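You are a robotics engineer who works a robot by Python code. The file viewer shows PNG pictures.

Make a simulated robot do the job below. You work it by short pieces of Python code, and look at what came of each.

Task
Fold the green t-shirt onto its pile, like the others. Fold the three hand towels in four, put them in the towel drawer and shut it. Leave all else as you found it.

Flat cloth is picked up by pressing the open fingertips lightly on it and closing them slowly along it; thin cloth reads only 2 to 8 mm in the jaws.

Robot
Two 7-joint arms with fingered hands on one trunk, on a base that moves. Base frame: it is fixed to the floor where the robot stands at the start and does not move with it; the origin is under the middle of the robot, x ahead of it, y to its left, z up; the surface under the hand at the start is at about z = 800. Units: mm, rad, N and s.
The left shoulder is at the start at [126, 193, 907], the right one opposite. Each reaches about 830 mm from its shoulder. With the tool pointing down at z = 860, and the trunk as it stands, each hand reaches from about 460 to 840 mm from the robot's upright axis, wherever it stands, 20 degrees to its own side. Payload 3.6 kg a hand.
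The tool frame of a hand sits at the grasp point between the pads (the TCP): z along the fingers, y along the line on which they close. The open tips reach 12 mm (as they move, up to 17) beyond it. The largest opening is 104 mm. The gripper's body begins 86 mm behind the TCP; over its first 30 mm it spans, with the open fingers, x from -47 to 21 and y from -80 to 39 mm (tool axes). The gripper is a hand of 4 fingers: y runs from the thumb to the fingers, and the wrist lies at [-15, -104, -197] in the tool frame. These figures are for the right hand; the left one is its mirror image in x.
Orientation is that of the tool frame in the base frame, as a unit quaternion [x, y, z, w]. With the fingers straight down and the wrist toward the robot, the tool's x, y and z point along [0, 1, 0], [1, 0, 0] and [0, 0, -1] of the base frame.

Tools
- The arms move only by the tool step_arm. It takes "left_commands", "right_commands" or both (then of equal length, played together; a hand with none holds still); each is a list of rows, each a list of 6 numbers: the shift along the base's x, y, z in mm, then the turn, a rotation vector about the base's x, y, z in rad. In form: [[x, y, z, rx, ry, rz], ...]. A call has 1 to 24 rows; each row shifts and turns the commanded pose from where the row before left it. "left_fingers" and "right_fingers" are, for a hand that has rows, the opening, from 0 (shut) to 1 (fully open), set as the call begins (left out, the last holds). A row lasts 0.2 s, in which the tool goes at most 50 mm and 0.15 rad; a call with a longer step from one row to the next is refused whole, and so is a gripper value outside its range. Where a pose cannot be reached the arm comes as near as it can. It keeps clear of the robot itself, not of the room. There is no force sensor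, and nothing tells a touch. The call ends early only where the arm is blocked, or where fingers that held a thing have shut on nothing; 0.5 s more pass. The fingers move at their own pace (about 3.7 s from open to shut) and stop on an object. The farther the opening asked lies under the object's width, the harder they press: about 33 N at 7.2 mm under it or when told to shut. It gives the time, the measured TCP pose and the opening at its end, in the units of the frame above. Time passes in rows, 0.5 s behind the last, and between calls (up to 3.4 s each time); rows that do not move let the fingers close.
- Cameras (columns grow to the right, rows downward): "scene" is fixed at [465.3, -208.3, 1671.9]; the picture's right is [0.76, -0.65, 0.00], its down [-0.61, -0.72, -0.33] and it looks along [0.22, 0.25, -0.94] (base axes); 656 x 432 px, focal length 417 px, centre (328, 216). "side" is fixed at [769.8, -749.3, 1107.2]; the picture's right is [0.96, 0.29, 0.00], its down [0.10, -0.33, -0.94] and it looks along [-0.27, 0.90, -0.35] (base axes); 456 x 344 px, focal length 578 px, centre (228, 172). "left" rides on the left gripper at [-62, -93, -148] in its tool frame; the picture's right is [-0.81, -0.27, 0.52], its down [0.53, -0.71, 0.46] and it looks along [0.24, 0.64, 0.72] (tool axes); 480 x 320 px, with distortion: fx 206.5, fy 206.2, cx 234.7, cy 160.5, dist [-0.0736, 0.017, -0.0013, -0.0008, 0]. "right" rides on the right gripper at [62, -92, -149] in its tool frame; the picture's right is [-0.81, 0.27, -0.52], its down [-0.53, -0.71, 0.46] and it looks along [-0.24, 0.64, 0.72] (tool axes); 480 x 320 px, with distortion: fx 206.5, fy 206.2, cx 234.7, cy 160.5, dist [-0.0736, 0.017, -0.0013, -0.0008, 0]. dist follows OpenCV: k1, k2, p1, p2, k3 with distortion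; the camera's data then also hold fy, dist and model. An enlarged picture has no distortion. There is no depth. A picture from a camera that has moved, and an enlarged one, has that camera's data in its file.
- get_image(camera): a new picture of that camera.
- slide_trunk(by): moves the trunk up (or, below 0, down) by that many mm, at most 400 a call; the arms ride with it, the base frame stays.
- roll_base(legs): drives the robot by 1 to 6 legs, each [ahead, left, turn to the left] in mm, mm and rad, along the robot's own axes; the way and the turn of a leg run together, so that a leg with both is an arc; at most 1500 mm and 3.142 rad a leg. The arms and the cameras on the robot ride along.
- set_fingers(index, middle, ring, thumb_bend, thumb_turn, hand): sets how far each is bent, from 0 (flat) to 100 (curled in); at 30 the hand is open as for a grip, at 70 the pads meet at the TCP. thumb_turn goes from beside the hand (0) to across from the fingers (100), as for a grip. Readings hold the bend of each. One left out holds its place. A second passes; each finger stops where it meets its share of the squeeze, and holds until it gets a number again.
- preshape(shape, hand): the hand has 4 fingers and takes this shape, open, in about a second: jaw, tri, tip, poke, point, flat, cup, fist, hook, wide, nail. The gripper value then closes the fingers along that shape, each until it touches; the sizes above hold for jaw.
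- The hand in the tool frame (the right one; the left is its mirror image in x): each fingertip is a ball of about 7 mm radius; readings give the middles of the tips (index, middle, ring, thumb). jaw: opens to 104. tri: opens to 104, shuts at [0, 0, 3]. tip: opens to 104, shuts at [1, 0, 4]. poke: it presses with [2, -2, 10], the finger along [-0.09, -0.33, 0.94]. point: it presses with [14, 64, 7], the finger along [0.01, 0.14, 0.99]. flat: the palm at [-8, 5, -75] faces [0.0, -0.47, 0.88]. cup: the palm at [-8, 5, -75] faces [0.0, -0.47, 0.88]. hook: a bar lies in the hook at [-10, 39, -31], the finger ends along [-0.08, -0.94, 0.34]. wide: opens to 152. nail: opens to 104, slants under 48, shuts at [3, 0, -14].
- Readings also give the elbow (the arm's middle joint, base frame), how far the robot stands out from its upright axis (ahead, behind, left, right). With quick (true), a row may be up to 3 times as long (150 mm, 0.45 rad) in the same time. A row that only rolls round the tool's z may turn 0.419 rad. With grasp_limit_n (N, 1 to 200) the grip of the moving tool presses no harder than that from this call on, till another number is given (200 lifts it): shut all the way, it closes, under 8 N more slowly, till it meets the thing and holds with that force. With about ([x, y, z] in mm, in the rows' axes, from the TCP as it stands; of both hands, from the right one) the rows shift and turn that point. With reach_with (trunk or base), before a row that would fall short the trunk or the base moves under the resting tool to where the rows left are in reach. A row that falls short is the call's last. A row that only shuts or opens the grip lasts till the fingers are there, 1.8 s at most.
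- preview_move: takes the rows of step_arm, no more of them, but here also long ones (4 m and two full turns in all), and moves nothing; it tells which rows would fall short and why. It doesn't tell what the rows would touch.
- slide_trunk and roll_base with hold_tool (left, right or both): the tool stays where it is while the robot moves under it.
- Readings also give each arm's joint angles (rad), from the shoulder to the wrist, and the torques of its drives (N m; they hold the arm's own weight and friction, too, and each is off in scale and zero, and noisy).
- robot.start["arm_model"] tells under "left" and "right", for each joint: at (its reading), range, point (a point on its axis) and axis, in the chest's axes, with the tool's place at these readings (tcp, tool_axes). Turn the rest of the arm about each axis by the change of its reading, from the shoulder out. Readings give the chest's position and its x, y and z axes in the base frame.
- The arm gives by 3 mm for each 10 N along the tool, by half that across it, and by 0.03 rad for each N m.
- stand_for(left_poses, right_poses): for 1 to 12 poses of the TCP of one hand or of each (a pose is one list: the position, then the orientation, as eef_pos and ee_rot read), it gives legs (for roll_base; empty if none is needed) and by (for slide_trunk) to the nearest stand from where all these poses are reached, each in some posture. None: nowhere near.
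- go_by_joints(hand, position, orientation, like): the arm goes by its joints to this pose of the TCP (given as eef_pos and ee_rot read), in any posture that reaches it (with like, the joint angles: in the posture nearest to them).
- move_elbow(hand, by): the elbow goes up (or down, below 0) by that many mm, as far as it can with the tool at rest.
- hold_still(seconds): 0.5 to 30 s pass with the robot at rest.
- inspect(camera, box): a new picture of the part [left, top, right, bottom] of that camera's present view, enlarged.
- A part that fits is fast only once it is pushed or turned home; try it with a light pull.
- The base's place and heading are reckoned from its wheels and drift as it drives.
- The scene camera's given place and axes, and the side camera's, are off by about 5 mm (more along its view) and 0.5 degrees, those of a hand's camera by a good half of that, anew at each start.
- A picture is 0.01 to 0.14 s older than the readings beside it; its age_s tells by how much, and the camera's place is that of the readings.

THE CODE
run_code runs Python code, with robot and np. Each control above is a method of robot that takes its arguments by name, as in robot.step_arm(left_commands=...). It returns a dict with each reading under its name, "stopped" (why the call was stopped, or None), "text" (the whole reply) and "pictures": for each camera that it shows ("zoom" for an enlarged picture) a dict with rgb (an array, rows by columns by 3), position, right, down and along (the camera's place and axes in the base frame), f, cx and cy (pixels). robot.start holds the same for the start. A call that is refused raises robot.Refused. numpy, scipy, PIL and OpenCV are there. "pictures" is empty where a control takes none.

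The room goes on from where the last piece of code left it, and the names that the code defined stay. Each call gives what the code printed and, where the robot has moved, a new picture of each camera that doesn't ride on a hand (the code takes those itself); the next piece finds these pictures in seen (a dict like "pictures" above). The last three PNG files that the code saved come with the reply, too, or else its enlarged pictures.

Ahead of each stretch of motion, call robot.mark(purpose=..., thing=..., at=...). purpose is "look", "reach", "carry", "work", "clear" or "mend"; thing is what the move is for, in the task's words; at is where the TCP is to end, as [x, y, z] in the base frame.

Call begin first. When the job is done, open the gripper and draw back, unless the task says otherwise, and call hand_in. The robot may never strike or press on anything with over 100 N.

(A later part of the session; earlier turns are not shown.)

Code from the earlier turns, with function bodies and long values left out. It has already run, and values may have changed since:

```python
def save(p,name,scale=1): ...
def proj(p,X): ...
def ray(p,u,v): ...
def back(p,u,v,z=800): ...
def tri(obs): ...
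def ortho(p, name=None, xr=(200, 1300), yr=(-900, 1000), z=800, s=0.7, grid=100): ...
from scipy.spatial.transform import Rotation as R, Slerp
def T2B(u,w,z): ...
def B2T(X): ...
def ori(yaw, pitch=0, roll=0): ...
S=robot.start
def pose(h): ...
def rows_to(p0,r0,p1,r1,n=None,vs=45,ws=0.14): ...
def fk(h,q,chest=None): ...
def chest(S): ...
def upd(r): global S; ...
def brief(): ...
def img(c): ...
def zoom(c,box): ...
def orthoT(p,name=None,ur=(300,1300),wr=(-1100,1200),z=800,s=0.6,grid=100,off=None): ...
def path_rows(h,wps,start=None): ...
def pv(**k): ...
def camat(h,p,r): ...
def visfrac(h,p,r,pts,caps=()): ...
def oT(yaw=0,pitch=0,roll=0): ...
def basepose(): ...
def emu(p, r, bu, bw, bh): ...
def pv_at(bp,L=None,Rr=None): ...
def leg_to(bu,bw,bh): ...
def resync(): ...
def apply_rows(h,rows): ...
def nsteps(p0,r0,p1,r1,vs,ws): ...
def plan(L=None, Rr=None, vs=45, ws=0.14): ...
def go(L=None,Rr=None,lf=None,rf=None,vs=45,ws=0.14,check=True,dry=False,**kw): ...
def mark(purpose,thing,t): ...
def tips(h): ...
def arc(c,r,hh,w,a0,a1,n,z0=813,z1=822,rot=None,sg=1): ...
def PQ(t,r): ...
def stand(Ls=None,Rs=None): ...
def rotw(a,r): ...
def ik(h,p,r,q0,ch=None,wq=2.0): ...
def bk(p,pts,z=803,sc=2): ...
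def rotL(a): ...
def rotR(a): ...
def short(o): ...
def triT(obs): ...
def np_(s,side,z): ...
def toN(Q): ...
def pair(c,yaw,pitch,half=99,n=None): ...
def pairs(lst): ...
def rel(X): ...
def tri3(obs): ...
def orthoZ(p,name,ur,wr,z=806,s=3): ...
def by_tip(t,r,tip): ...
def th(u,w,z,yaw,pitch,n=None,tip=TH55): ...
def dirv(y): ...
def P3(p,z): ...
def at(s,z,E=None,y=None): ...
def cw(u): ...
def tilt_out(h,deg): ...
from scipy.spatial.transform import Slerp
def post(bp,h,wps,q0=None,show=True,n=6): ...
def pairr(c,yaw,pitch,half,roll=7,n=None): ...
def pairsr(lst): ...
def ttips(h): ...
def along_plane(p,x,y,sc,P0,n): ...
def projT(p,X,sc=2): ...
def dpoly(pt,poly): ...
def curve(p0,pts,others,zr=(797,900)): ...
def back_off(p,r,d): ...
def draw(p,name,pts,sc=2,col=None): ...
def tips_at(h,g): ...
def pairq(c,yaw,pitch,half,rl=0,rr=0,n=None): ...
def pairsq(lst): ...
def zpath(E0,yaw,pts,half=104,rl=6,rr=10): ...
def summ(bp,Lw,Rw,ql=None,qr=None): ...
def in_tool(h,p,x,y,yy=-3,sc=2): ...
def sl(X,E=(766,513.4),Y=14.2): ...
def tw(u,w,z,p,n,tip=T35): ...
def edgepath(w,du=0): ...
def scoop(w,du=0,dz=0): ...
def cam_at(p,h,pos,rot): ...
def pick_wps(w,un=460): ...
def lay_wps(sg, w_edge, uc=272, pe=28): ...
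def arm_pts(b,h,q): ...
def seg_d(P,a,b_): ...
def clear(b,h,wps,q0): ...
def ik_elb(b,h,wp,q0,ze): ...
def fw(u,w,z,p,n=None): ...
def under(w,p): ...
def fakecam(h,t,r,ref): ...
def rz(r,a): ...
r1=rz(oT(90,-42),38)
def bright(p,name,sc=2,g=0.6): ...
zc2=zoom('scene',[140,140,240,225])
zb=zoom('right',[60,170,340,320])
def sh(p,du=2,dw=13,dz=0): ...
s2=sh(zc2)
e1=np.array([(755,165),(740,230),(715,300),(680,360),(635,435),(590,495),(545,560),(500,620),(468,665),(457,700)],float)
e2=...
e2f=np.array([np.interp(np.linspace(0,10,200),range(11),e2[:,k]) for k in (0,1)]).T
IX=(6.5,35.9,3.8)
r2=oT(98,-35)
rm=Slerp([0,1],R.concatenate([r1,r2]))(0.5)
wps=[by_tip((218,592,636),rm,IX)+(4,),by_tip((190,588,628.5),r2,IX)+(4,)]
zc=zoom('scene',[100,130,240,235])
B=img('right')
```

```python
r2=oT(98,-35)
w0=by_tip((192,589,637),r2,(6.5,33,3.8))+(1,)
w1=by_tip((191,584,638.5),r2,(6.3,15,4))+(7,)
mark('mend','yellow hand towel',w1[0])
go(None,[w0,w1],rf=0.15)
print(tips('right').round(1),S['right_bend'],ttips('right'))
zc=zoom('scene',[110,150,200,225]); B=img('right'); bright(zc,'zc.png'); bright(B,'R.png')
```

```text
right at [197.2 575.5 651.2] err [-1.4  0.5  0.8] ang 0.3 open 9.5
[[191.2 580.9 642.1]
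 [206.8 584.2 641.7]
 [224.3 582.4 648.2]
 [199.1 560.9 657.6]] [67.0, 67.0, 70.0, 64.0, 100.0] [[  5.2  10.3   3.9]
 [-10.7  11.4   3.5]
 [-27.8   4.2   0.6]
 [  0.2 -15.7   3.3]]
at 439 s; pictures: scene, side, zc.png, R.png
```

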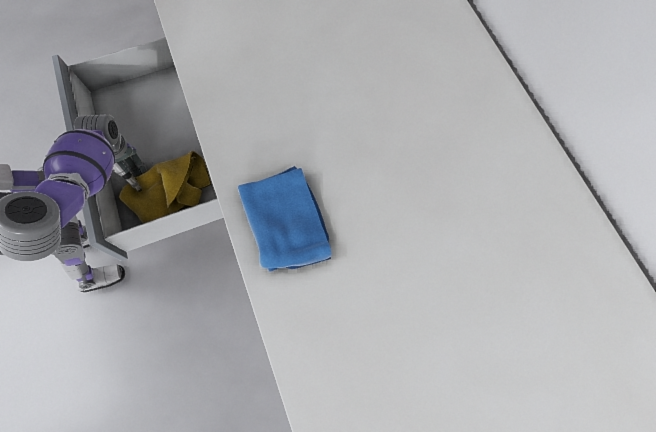

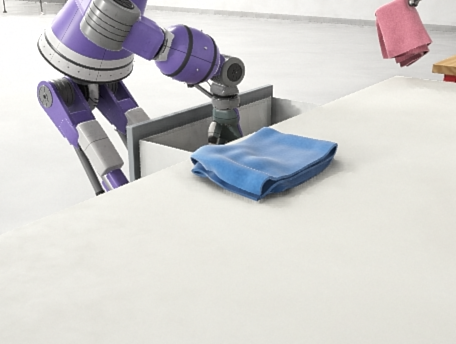

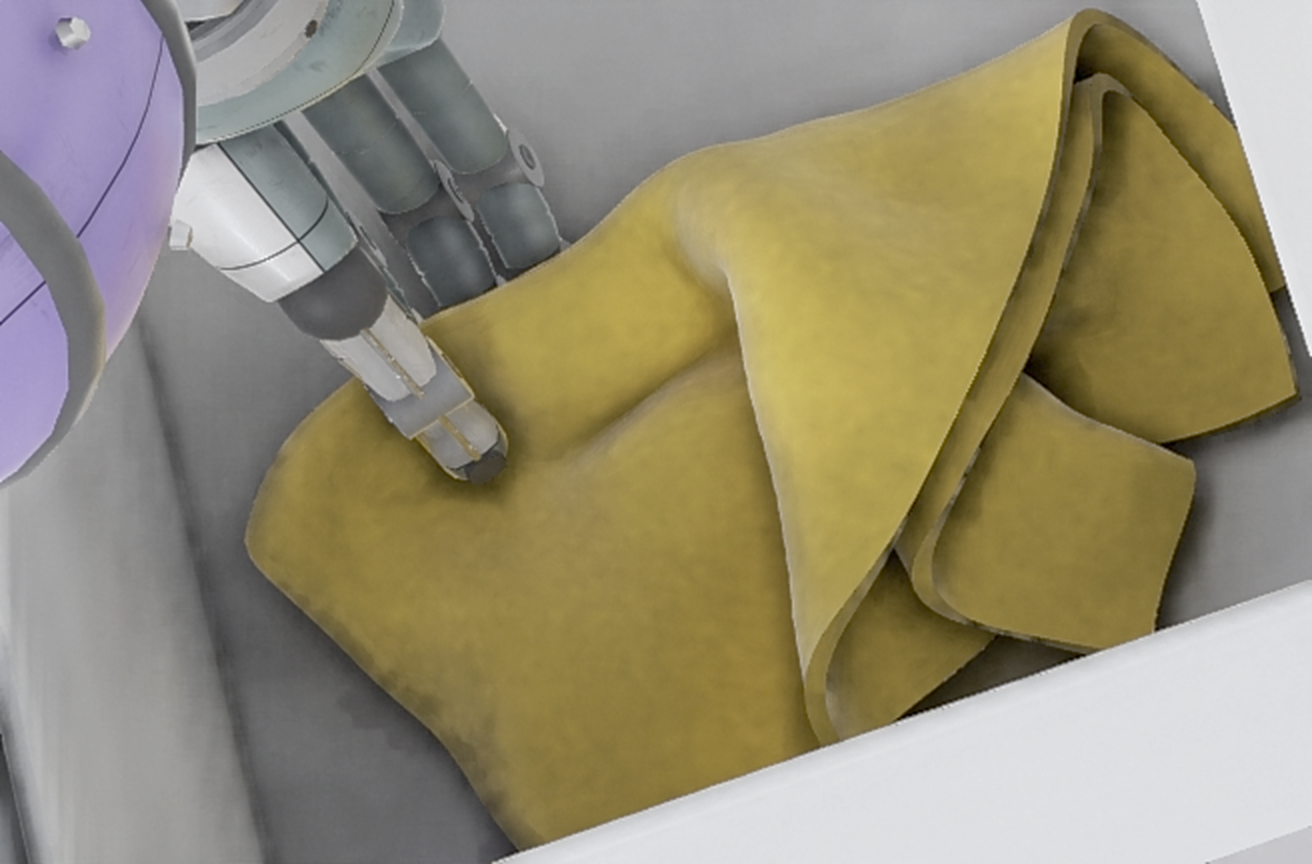

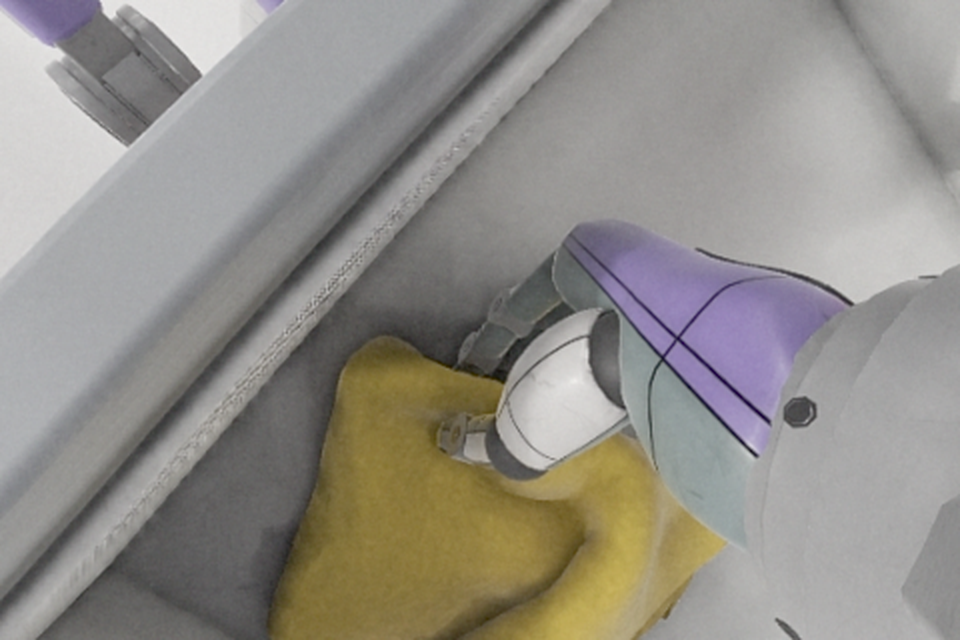

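```python
r=upd(robot.set_fingers(index=74,middle=68,thumb_bend=73,ring=57,hand='right')); print(r['stopped'],S['right_bend'],ttips('right'),S['right_opening'])
zc=zoom('scene',[110,150,200,225]); bright(zc,'zc.png')
b=basepose()
def ry(r,a): return r*R.from_euler('y',a,degrees=True)
# tool axis along the kite's diagonal: which sign of roll puts the fold's far end downward?
for a in (-40,40):
    r_=ry(oT(90,-15),a); print(a,'ring side dir',B2T(r_.apply([-1,0,0])).round(2),'z',B2T(r_.apply([0,0,1])).round(2))
    o,q=post(b,'right',[((240,560,760),ry(oT(95,-25),a*0.4)),((275,540,850),ry(oT(90,-15),a*0.8)),((275,540,930),r_)])
```

```text
None [70.0, 65.0, 56.0, 68.0, 100.0] [[  6.3   8.    2.5]
 [-11.8  11.8   5. ]
 [-28.3  25.9   0. ]
 [  0.2 -15.5   4.5]] 8.5
-40 ring side dir [0.77 0.17 0.62] z [ 0.64 -0.2  -0.74]
   r [240 560 760] res 0.0 q [ 1.87  0.86 -1.7   2.01  1.16 -1.06 -0.56] marg 0.51 elbz 1049
   r [275 540 850] res 0.0 q [ 1.95  1.09 -1.59  2.16  1.16 -0.88 -0.65] marg 0.36 elbz 1079
   r [275 540 930] res 0.0 q [ 2.07  1.16 -1.5   2.27  1.22 -0.95 -0.66] marg 0.24 elbz 1104
40 ring side dir [ 0.77 -0.17 -0.62] z [-0.64 -0.2  -0.74]
   r [240 560 760] res 0.0 q [ 1.85  0.64 -1.6   1.51  1.68 -1.37 -0.68] marg 0.64 elbz 1036
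   r [275 540 850] res 0.0 q [ 1.93  0.58 -1.46  1.09  2.02 -1.67 -0.79] marg 0.33 elbz 1058
   r [275 540 930] res 0.0 q [ 2.04  0.52 -1.44  0.96  2.14 -1.88 -0.69] marg 0.13 elbz 1089
at 440 s; pictures: scene, side, zc.png
```

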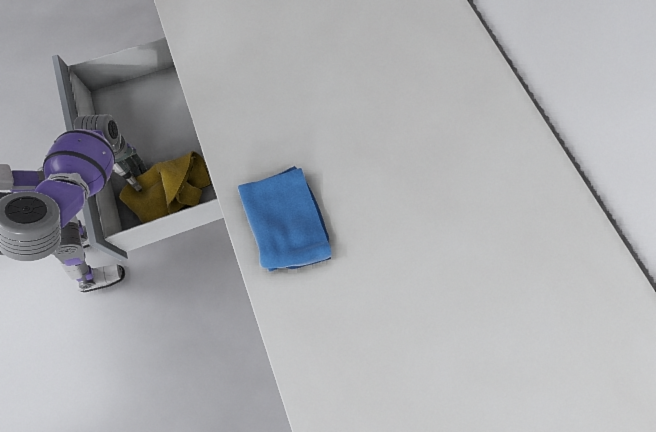

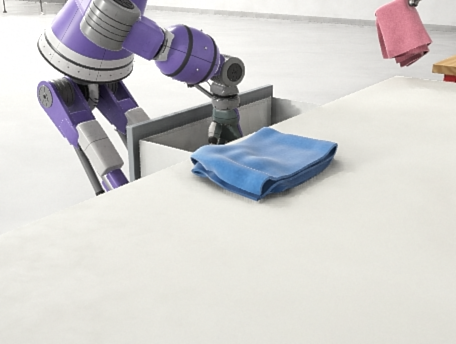

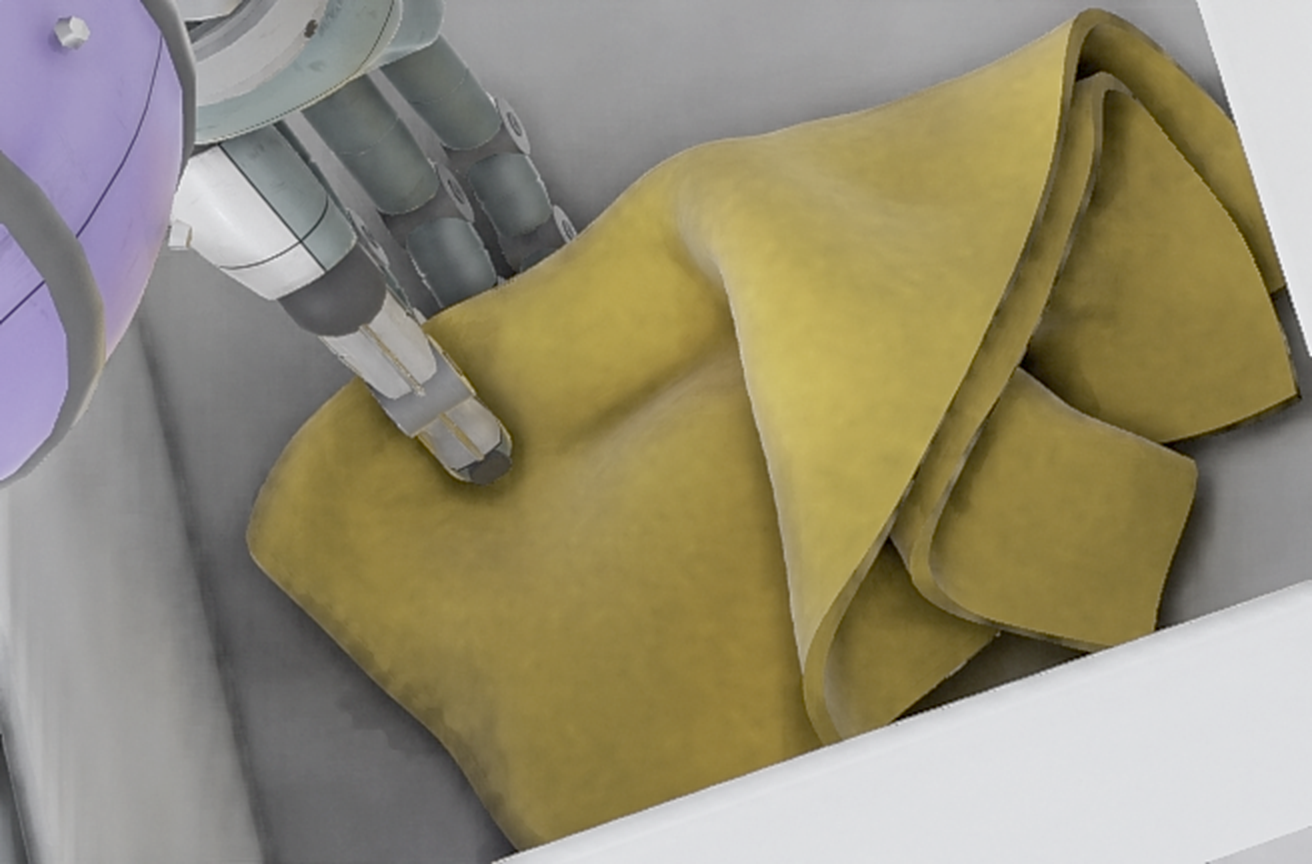

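```python
wps=[((215,570,720),ry(oT(95,-28),12)),((250,580,820),ry(oT(78,-14),28)),((275,640,955),ry(oT(48,0),42))]
o,q=post(basepose(),'right',wps); print(clear(basepose(),'right',wps,None)[0])
mark('mend','yellow hand towel',wps[-1][0])
go(None,wps,vs=28,ws=0.12)
print(ttips('right'))
zc=zoom('scene',[60,60,210,200]); B=img('right'); zs=zoom('side',[200,0,340,140])
bright(zc,'zc.png',2,0.8); bright(B,'R.png',2,0.8); save(zs,'zs.png',2)
```

```text
r [215 570 720] res 0.0 q [ 1.8   0.64 -1.67  1.62  1.53 -1.27 -0.57] marg 0.74 elbz 1021
   r [250 580 820] res 0.0 q [ 1.85  0.69 -1.45  1.4   1.96 -1.38 -0.52] marg 0.62 elbz 1042
   r [275 640 955] res 0.0 q [ 1.9   0.85 -1.29  1.61  2.16 -1.07 -0.  ] marg 0.70 elbz 1065
['99panel11', '103tab10', '201tab10']
right at [273.8 640.7 955.6] err [-1.2  0.7  0.6] ang 0.3 open 5.5
[[  4.7   4.9   2.2]
 [-10.9  12.6   4.9]
 [-28.3  25.9  -0. ]
 [ -2.1 -13.8   3.4]]
at 444 s; pictures: scene, side, zc.png, R.png, zs.png
```

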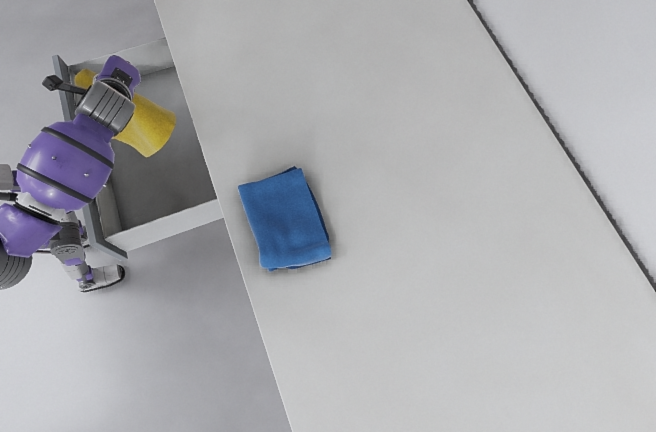

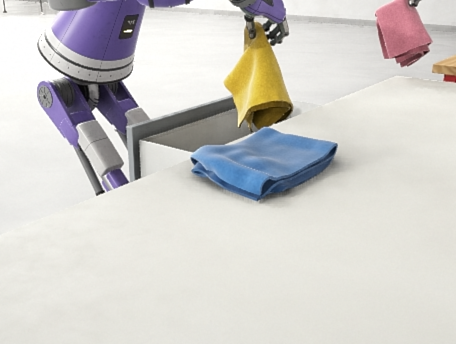

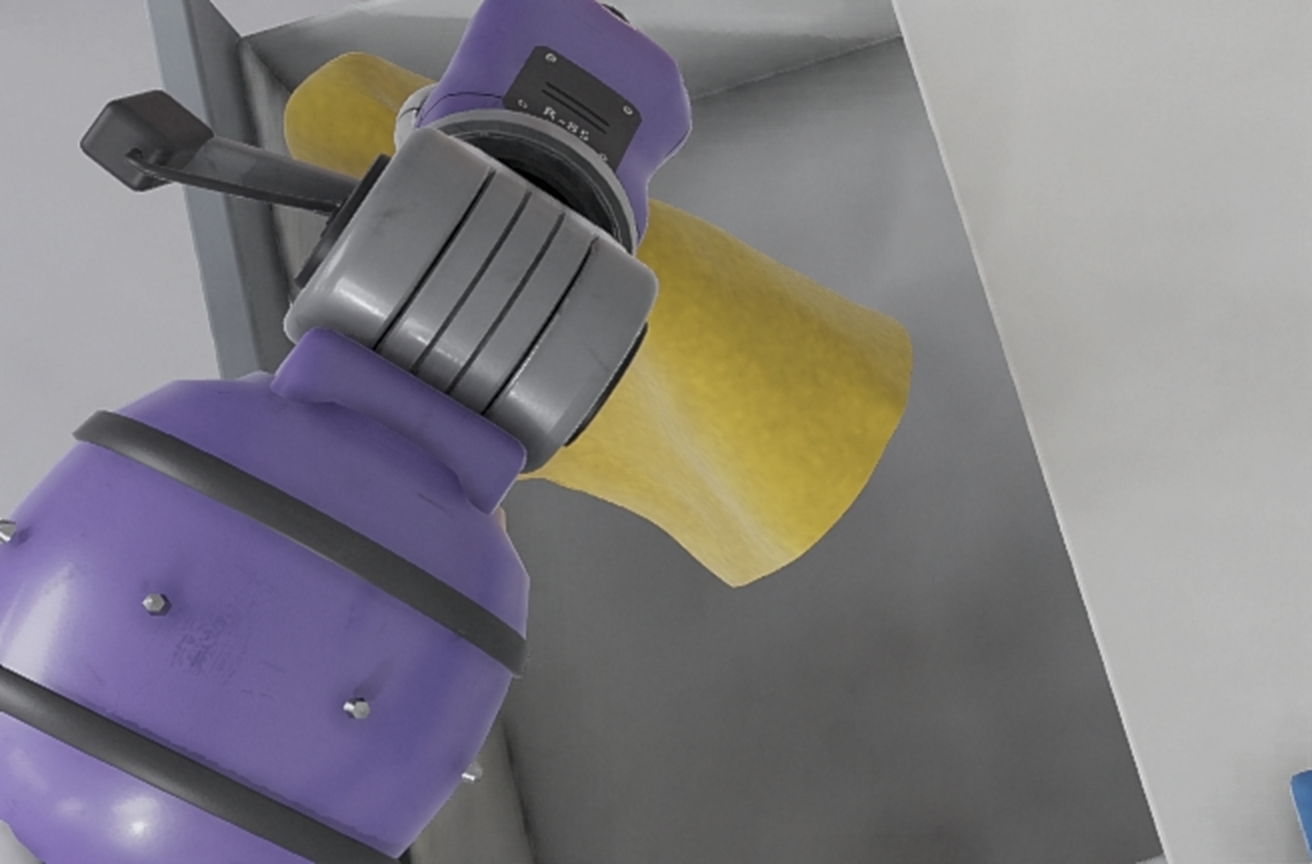

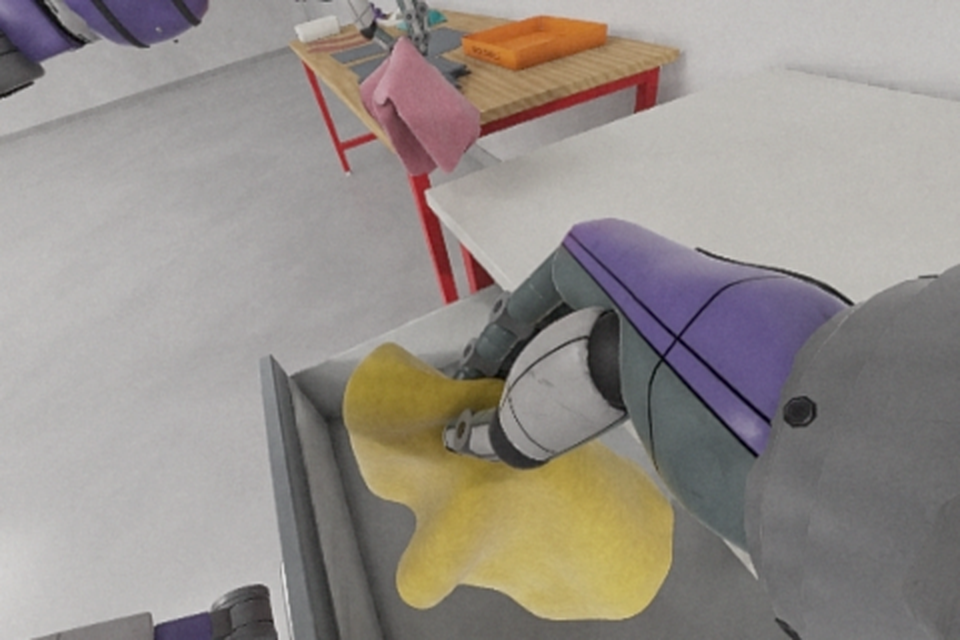

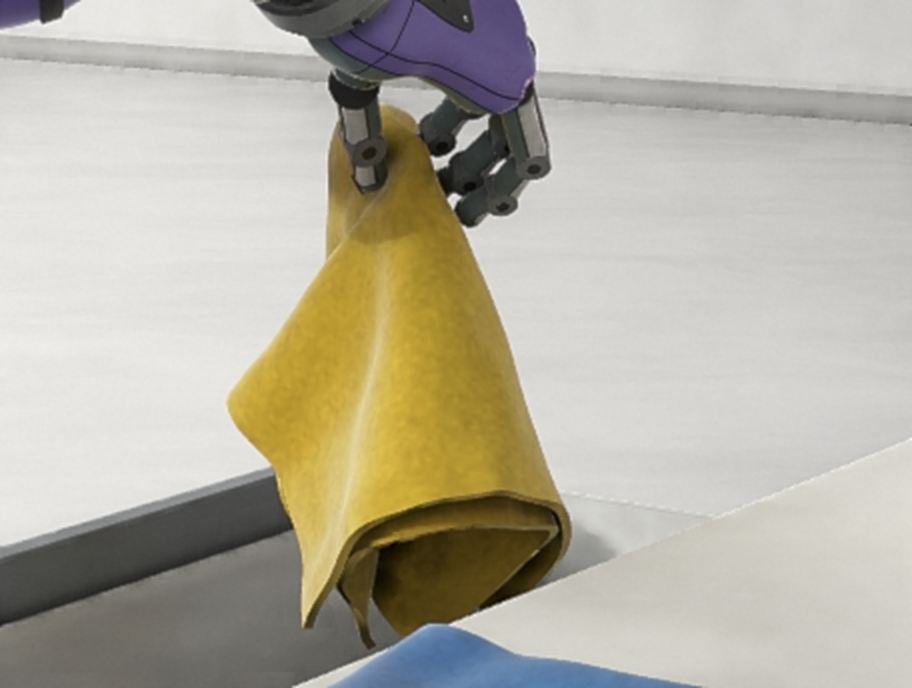

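```python
b=basepose()
Lw=[((350,990,985),oT(-50,10)),((275,850,915),oT(-90,-10))]
Rw=[((250,540,995),ry(oT(48,0),42)),((235,465,1010),ry(oT(48,0),42))]
post(b,'left',Lw); post(b,'right',Rw)
mark('carry','pink hand towel',Lw[-1][0])
go(Lw,Rw,vs=35,ws=0.12)
print(ttips('left'),ttips('right'))
zc=zoom('scene',[50,15,170,115]); A=img('left'); zs=zoom('side',[250,25,350,125])
bright(zc,'zc.png',2,0.8); bright(A,'L.png',2,0.8); save(zs,'zs.png',2)
```

```text
l [350 990 985] res 0.0 q [ 2.17  1.18 -1.46  1.52  2.03 -1.02 -0.63] marg 0.80 elbz 1118
   l [275 850 915] res 0.0 q [ 2.17  0.86 -1.57  1.7   1.93 -1.25 -0.78] marg 0.75 elbz 1118
   r [250 540 995] res 0.0 q [ 1.93  1.08 -1.22  1.63  2.3  -1.26 -0.11] marg 0.57 elbz 1084
   r [ 235  465 1010] res 0.0 q [ 1.93  1.2  -1.19  1.55  2.37 -1.42 -0.23] marg 0.49 elbz 1093
left at [272.8 849.1 915. ] err [-2.2 -0.9 -0. ] ang 0.4 open 0.0
right at [ 233.2  465.6 1010.8] err [-1.8  0.6  0.8] ang 0.3 open 5.2
[[ -5.5   6.2   5.1]
 [ 10.7   3.6   3.9]
 [ 26.1  -5.1  -3.4]
 [ -5.  -13.9   4.1]] [[  4.7   4.9   2.2]
 [-10.9  12.6   4.9]
 [-28.3  25.9   0. ]
 [ -2.1 -13.8   3.4]]
at 447 s; pictures: scene, side, zc.png, L.png, zs.png
```

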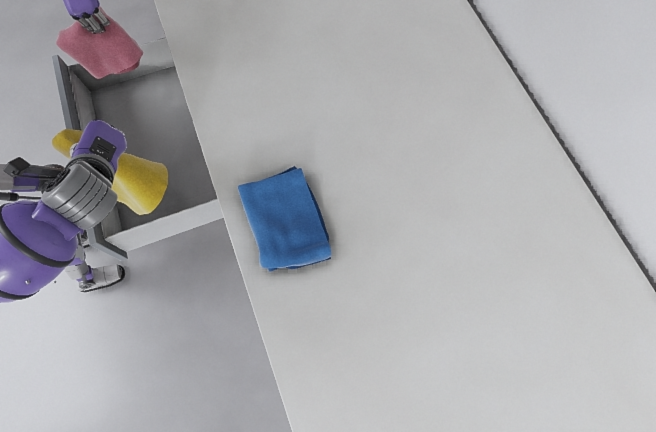

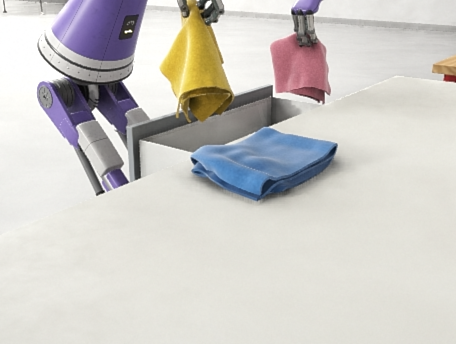

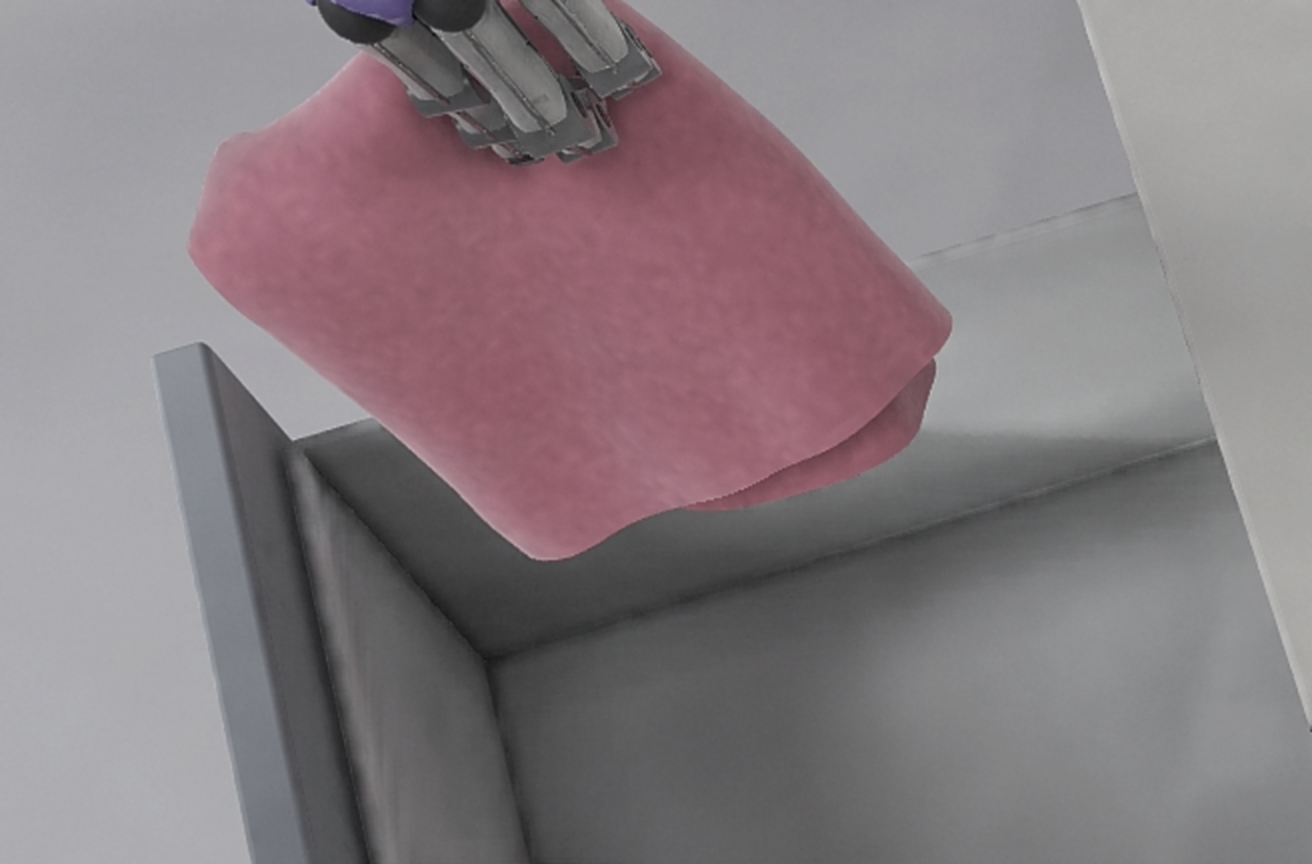

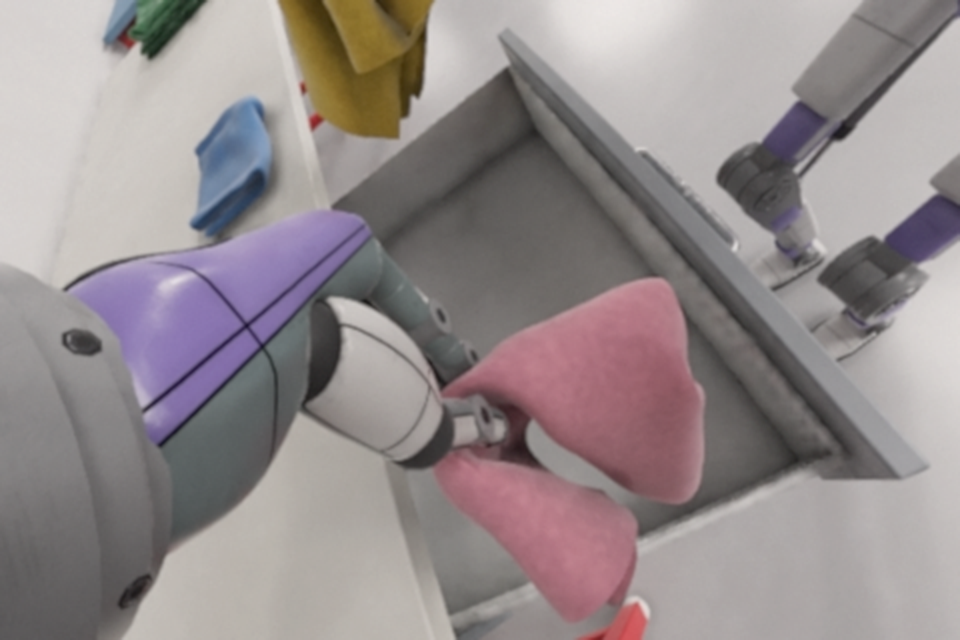

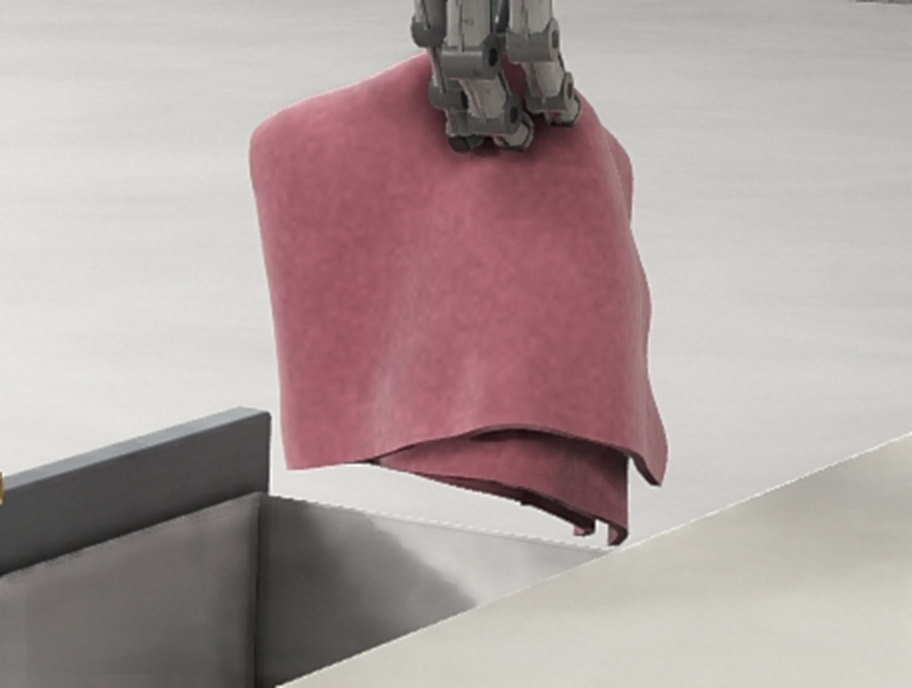

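```python
r=upd(robot.set_fingers(middle=60,ring=54,hand='left')); print(r['stopped'],S['left_bend'],ttips('left'),S['left_opening'])
zc=zoom('scene',[50,15,170,115]); A=img('left'); zs=zoom('side',[250,25,350,125])
bright(zc,'zc.png',2,0.8); bright(A,'L.png',2,0.8); save(zs,'zs.png',2)
```

```text
None [63.0, 60.0, 57.0, 68.0, 100.0] [[ -7.5   9.2   6.2]
 [ 11.3  20.8   3.8]
 [ 27.7  24.2   0.4]
 [ -2.7 -10.9   3.4]] 5.0
at 451 s; pictures: scene, side, zc.png, L.png, zs.png
```

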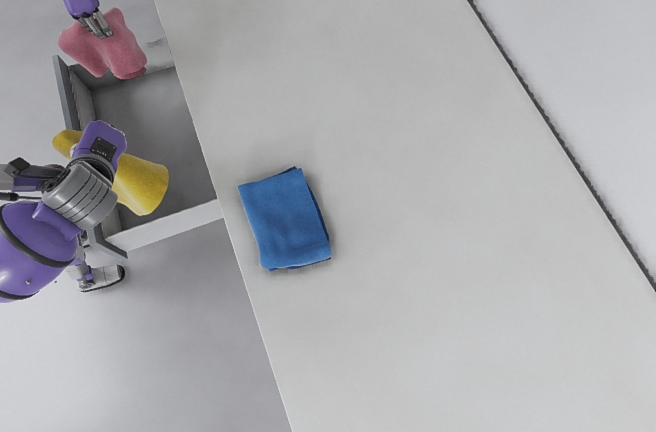

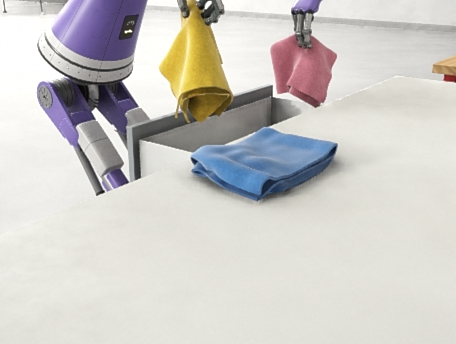

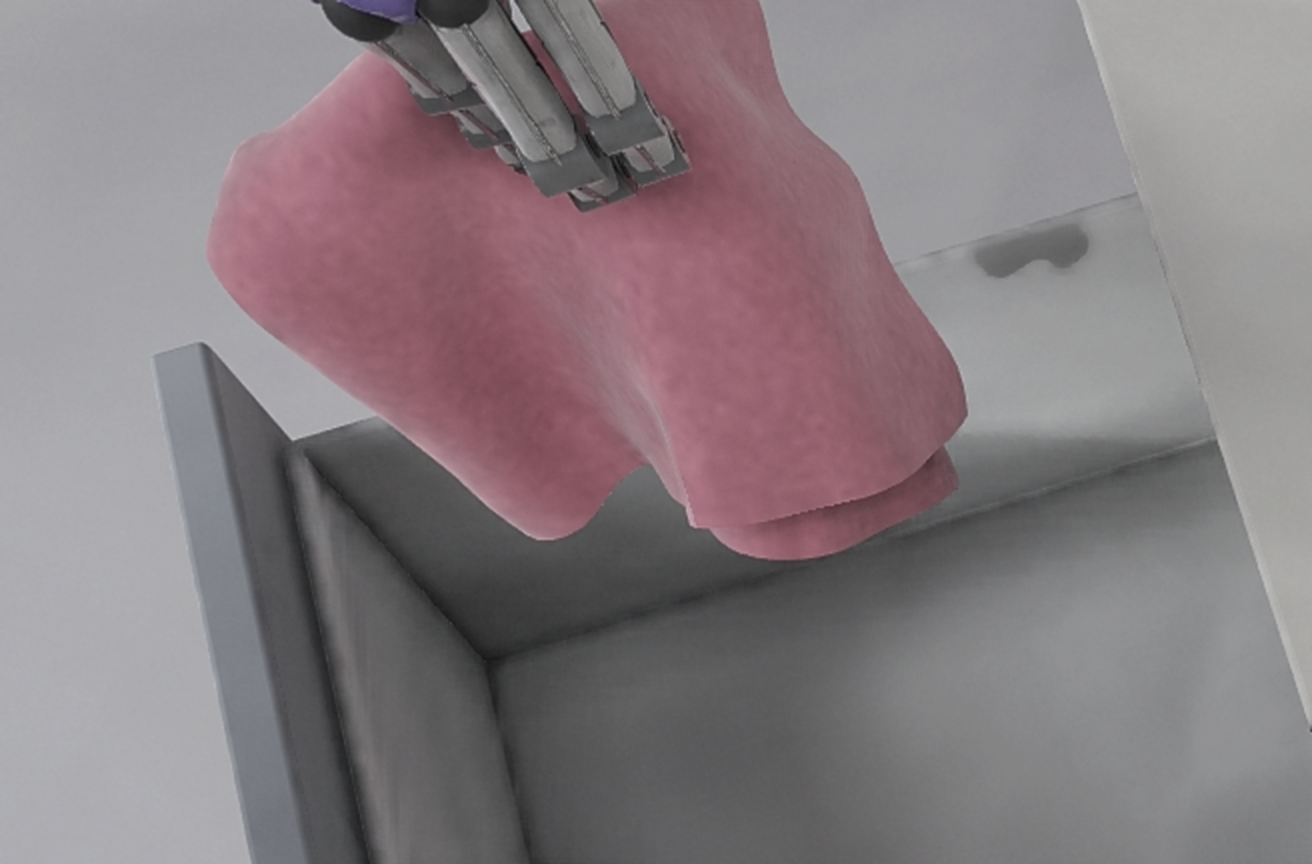

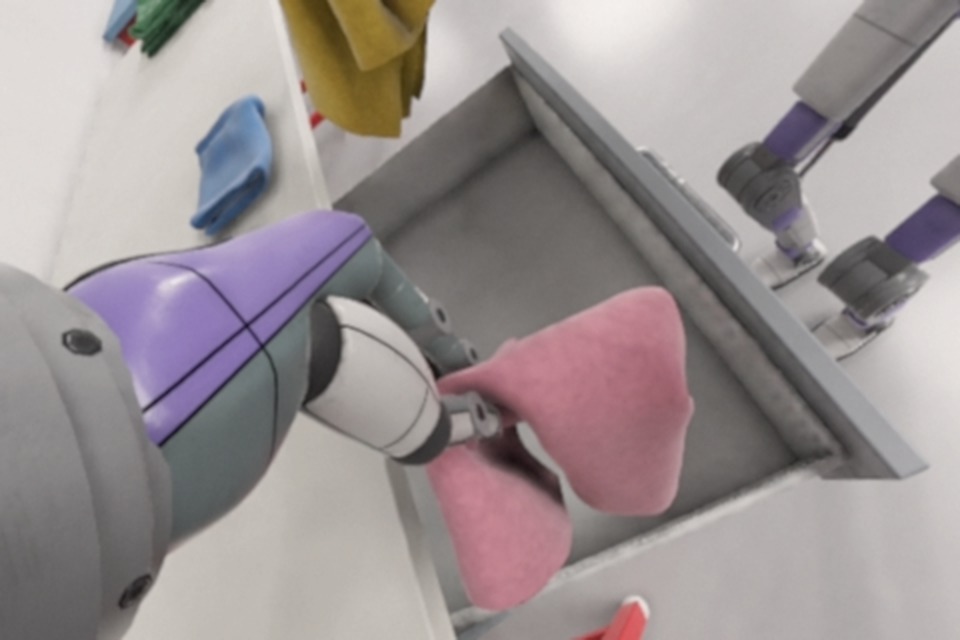

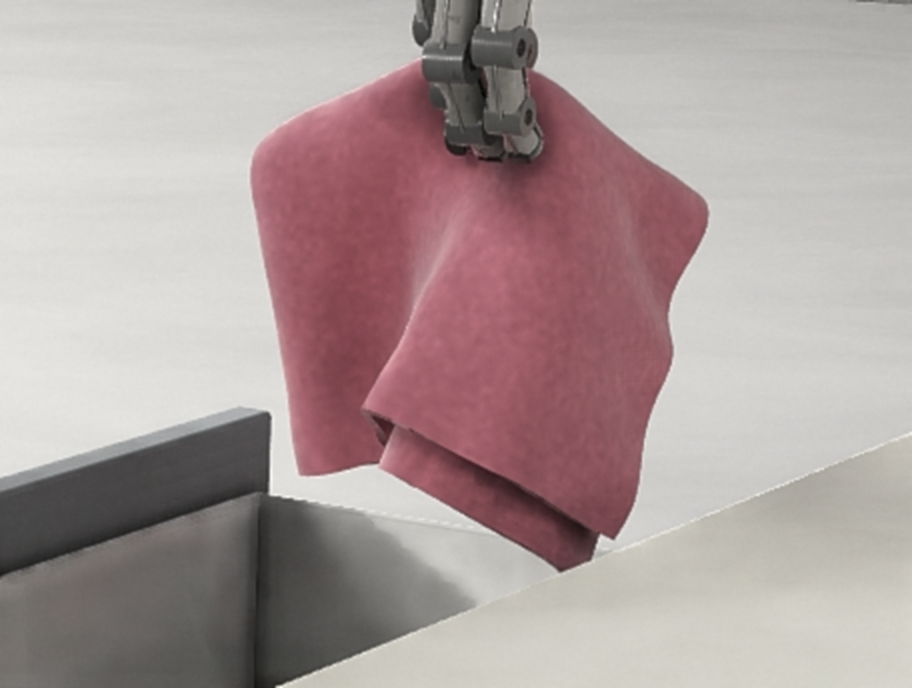

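```python
B=img('right'); zb=zoom('right',[90,20,330,180]); bright(zb,'zb.png',2,0.8)
s2=sh(zc); p0=B2T(pose('left')[0]); print(p0, projT(zs,[p0]), projT(s2,[p0]))
zs2=sh(zs,0,0,0)
for nm,o in {'F':[(zs,707,210),(A,490,607)],'idx end':[(s2,212,250),(A,662,290)],'idx end2':[(zs,255,165),(A,662,290)],'idx corner':[(s2,545,538),(zs,298,473)],'bulge':[(s2,690,525),(zs,365,408)],'c4':[(s2,968,410),(zs,615,537)],'c3':[(s2,957,480),(zs,570,570)]}.items():
    X,res=triT(o); print(nm,X,(X-p0).round(),res)
```

```text
[273.58950177 849.72068029 915.2       ] [[525.35256098 101.42376545]] [[513.7634396   90.10582361]]
F [316.4 926.  872.7] [ 43.  76. -42.] [5.2 5.2]
idx end [181.4 845.  898.1] [-92.  -5. -17.] [1.6 1.6]
idx end2 [172.9 836.  883.7] [-101.  -14.  -32.] [4.9 4.9]
idx corner [200.8 834.  773.8] [ -73.  -16. -141.] [8. 8.]
bulge [254.8 787.  813. ] [ -19.  -63. -102.] [6.2 6.2]
c4 [328.8 844.3 764.9] [  55.   -5. -150.] [6.2 6.2]
c3 [317.7 831.1 753.4] [  44.  -19. -162.] [5.9 5.9]
at 453 s; pictures: zb.png
```

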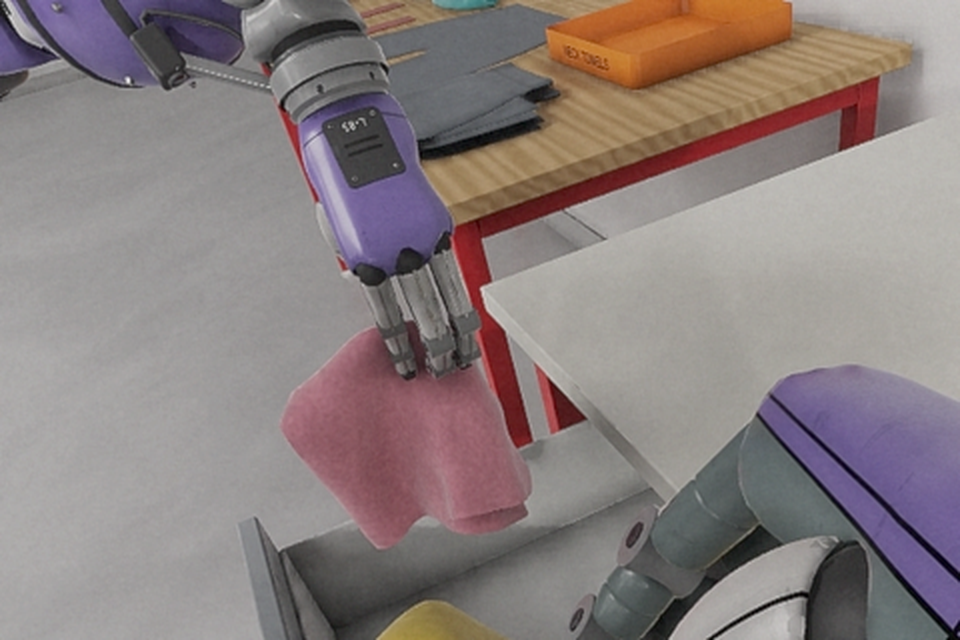

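```python
print(bk(A,[(570,530),(660,512)],z=765)-p0)
Lw=[((270,880,850),oT(-105,-15),3),((270,885,795),oT(-110,-18),2),((270,858,772),oT(-110,-20),2),((270,800,742),oT(-108,-25),3),((270,750,708),oT(-104,-30),3),((270,715,678),oT(-98,-34),3)]
post(basepose(),'left',Lw); print(clear(basepose(),'left',Lw,None)[0])
mark('carry','pink hand towel',Lw[-1][0])
go(Lw,None)
print(ttips('left'))
zc=zoom('scene',[70,40,200,150]); A=img('left'); B=img('right')
bright(zc,'zc.png'); bright(A,'L.png'); bright(B,'R.png')
```

```text
[[  27.11049823   61.37931971 -150.2       ]
 [ -33.18950177   74.47931971 -150.2       ]]
   l [270 880 850] res 0.0 q [ 2.07  0.85 -1.62  1.66  1.87 -1.3  -1.09] marg 0.71 elbz 1093
   l [270 885 795] res 0.0 q [ 2.    0.81 -1.67  1.62  1.78 -1.24 -1.19] marg 0.77 elbz 1073
   l [270 858 772] res 0.0 q [ 1.97  0.73 -1.7   1.61  1.71 -1.19 -1.11] marg 0.82 elbz 1063
   l [270 800 742] res 0.0 q [ 1.94  0.54 -1.76  1.56  1.58 -1.15 -0.89] marg 0.80 elbz 1050
   l [270 750 708] res 0.0 q [ 1.9   0.34 -1.81  1.43  1.47 -1.14 -0.7 ] marg 0.74 elbz 1032
   l [270 715 678] res 0.0 q [ 1.85  0.17 -1.85  1.26  1.42 -1.14 -0.57] marg 0.57 elbz 1013
['158tab11', '123lw11', '114lw11', '104tab9', '95tab9', '88tab7']
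left at [268.3 714.6 678.5] err [-1.7 -0.4  0.5] ang 0.2 open 5.0
[[-6.8  9.8  5.5]
 [11.3 20.8  3.8]
 [28.1 27.8 -0.7]
 [-2.  -8.3  2.5]]
at 457 s; pictures: scene, side, zc.png, L.png, R.png
```

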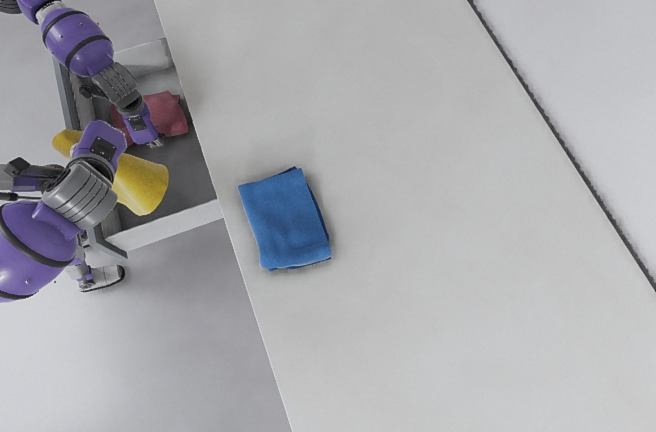

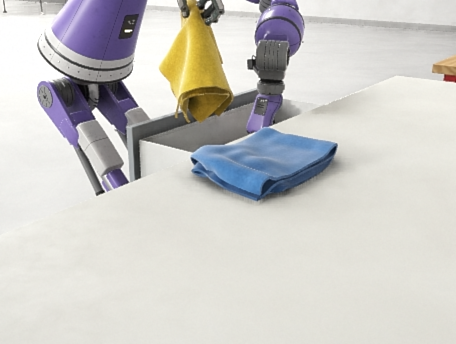

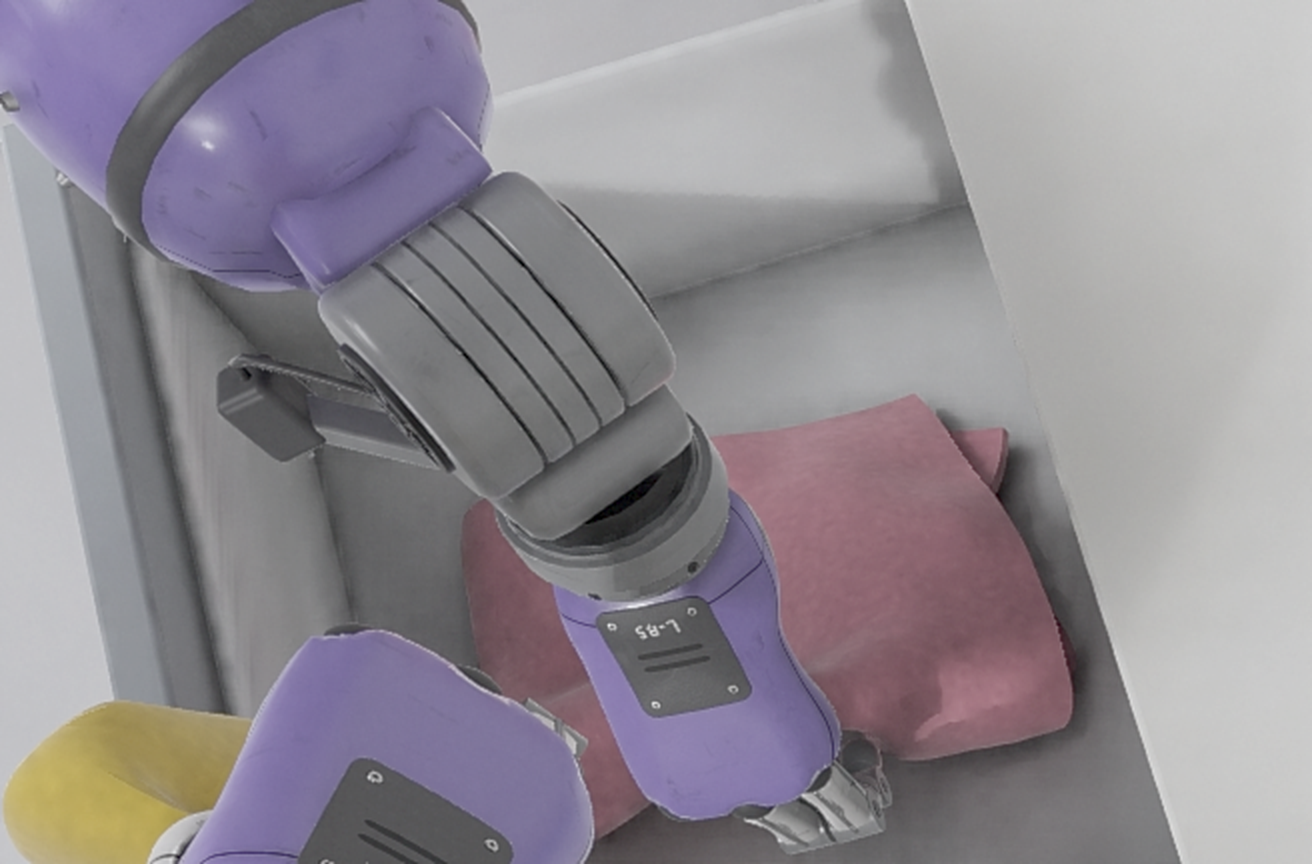

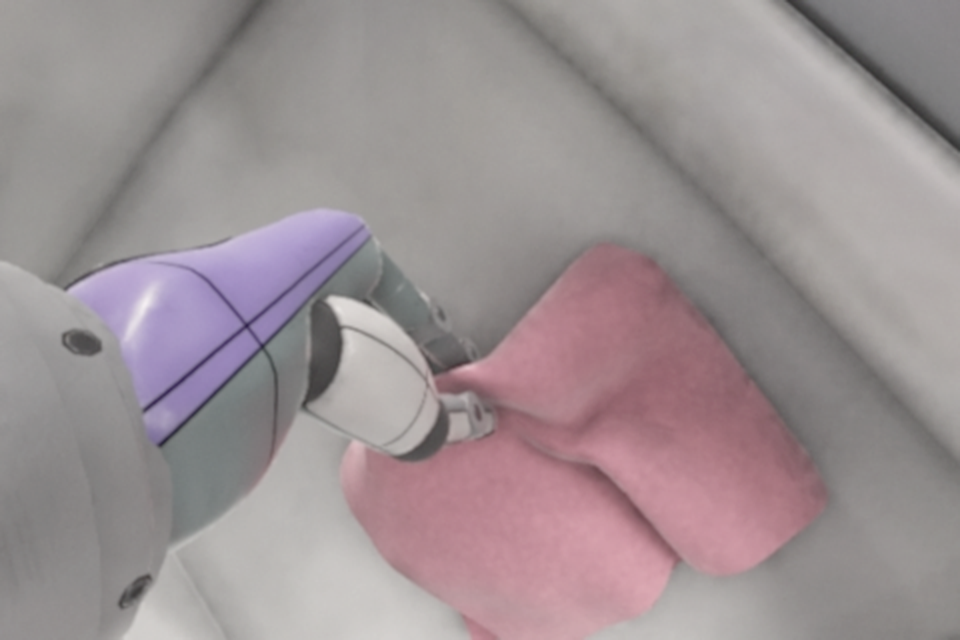

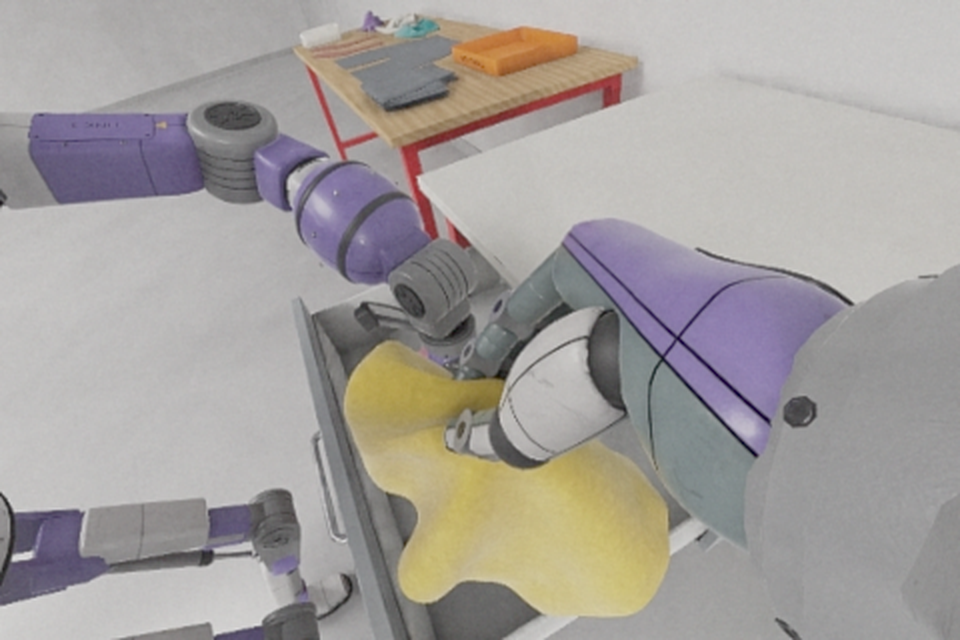

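```python
rl=oT(-92,-35)
go([((270,700,658),rl,2)],None)
mark('clear','pink hand towel',(270,668,672))
go([((270,699,659),rl,4),((270,672,662),rl,3),((270,668,675),oT(-92,-28),2)],None,lf=0.4)
print(tips('left').round())
zc=zoom('scene',[70,60,200,170]); A=img('left'); 
bright(zc,'zc.png'); bright(A,'L.png')
```

```text
left at [268.2 699.2 658.2] err [-1.8 -0.8  0.2] ang 0.1 open 5.0
left at [268.7 667.  674.9] err [-1.3 -1.  -0.1] ang 0.3 open 41.8
[[262. 644. 658.]
 [279. 643. 658.]
 [296. 641. 663.]
 [270. 694. 686.]]
at 461 s; pictures: scene, side, zc.png, L.png
```

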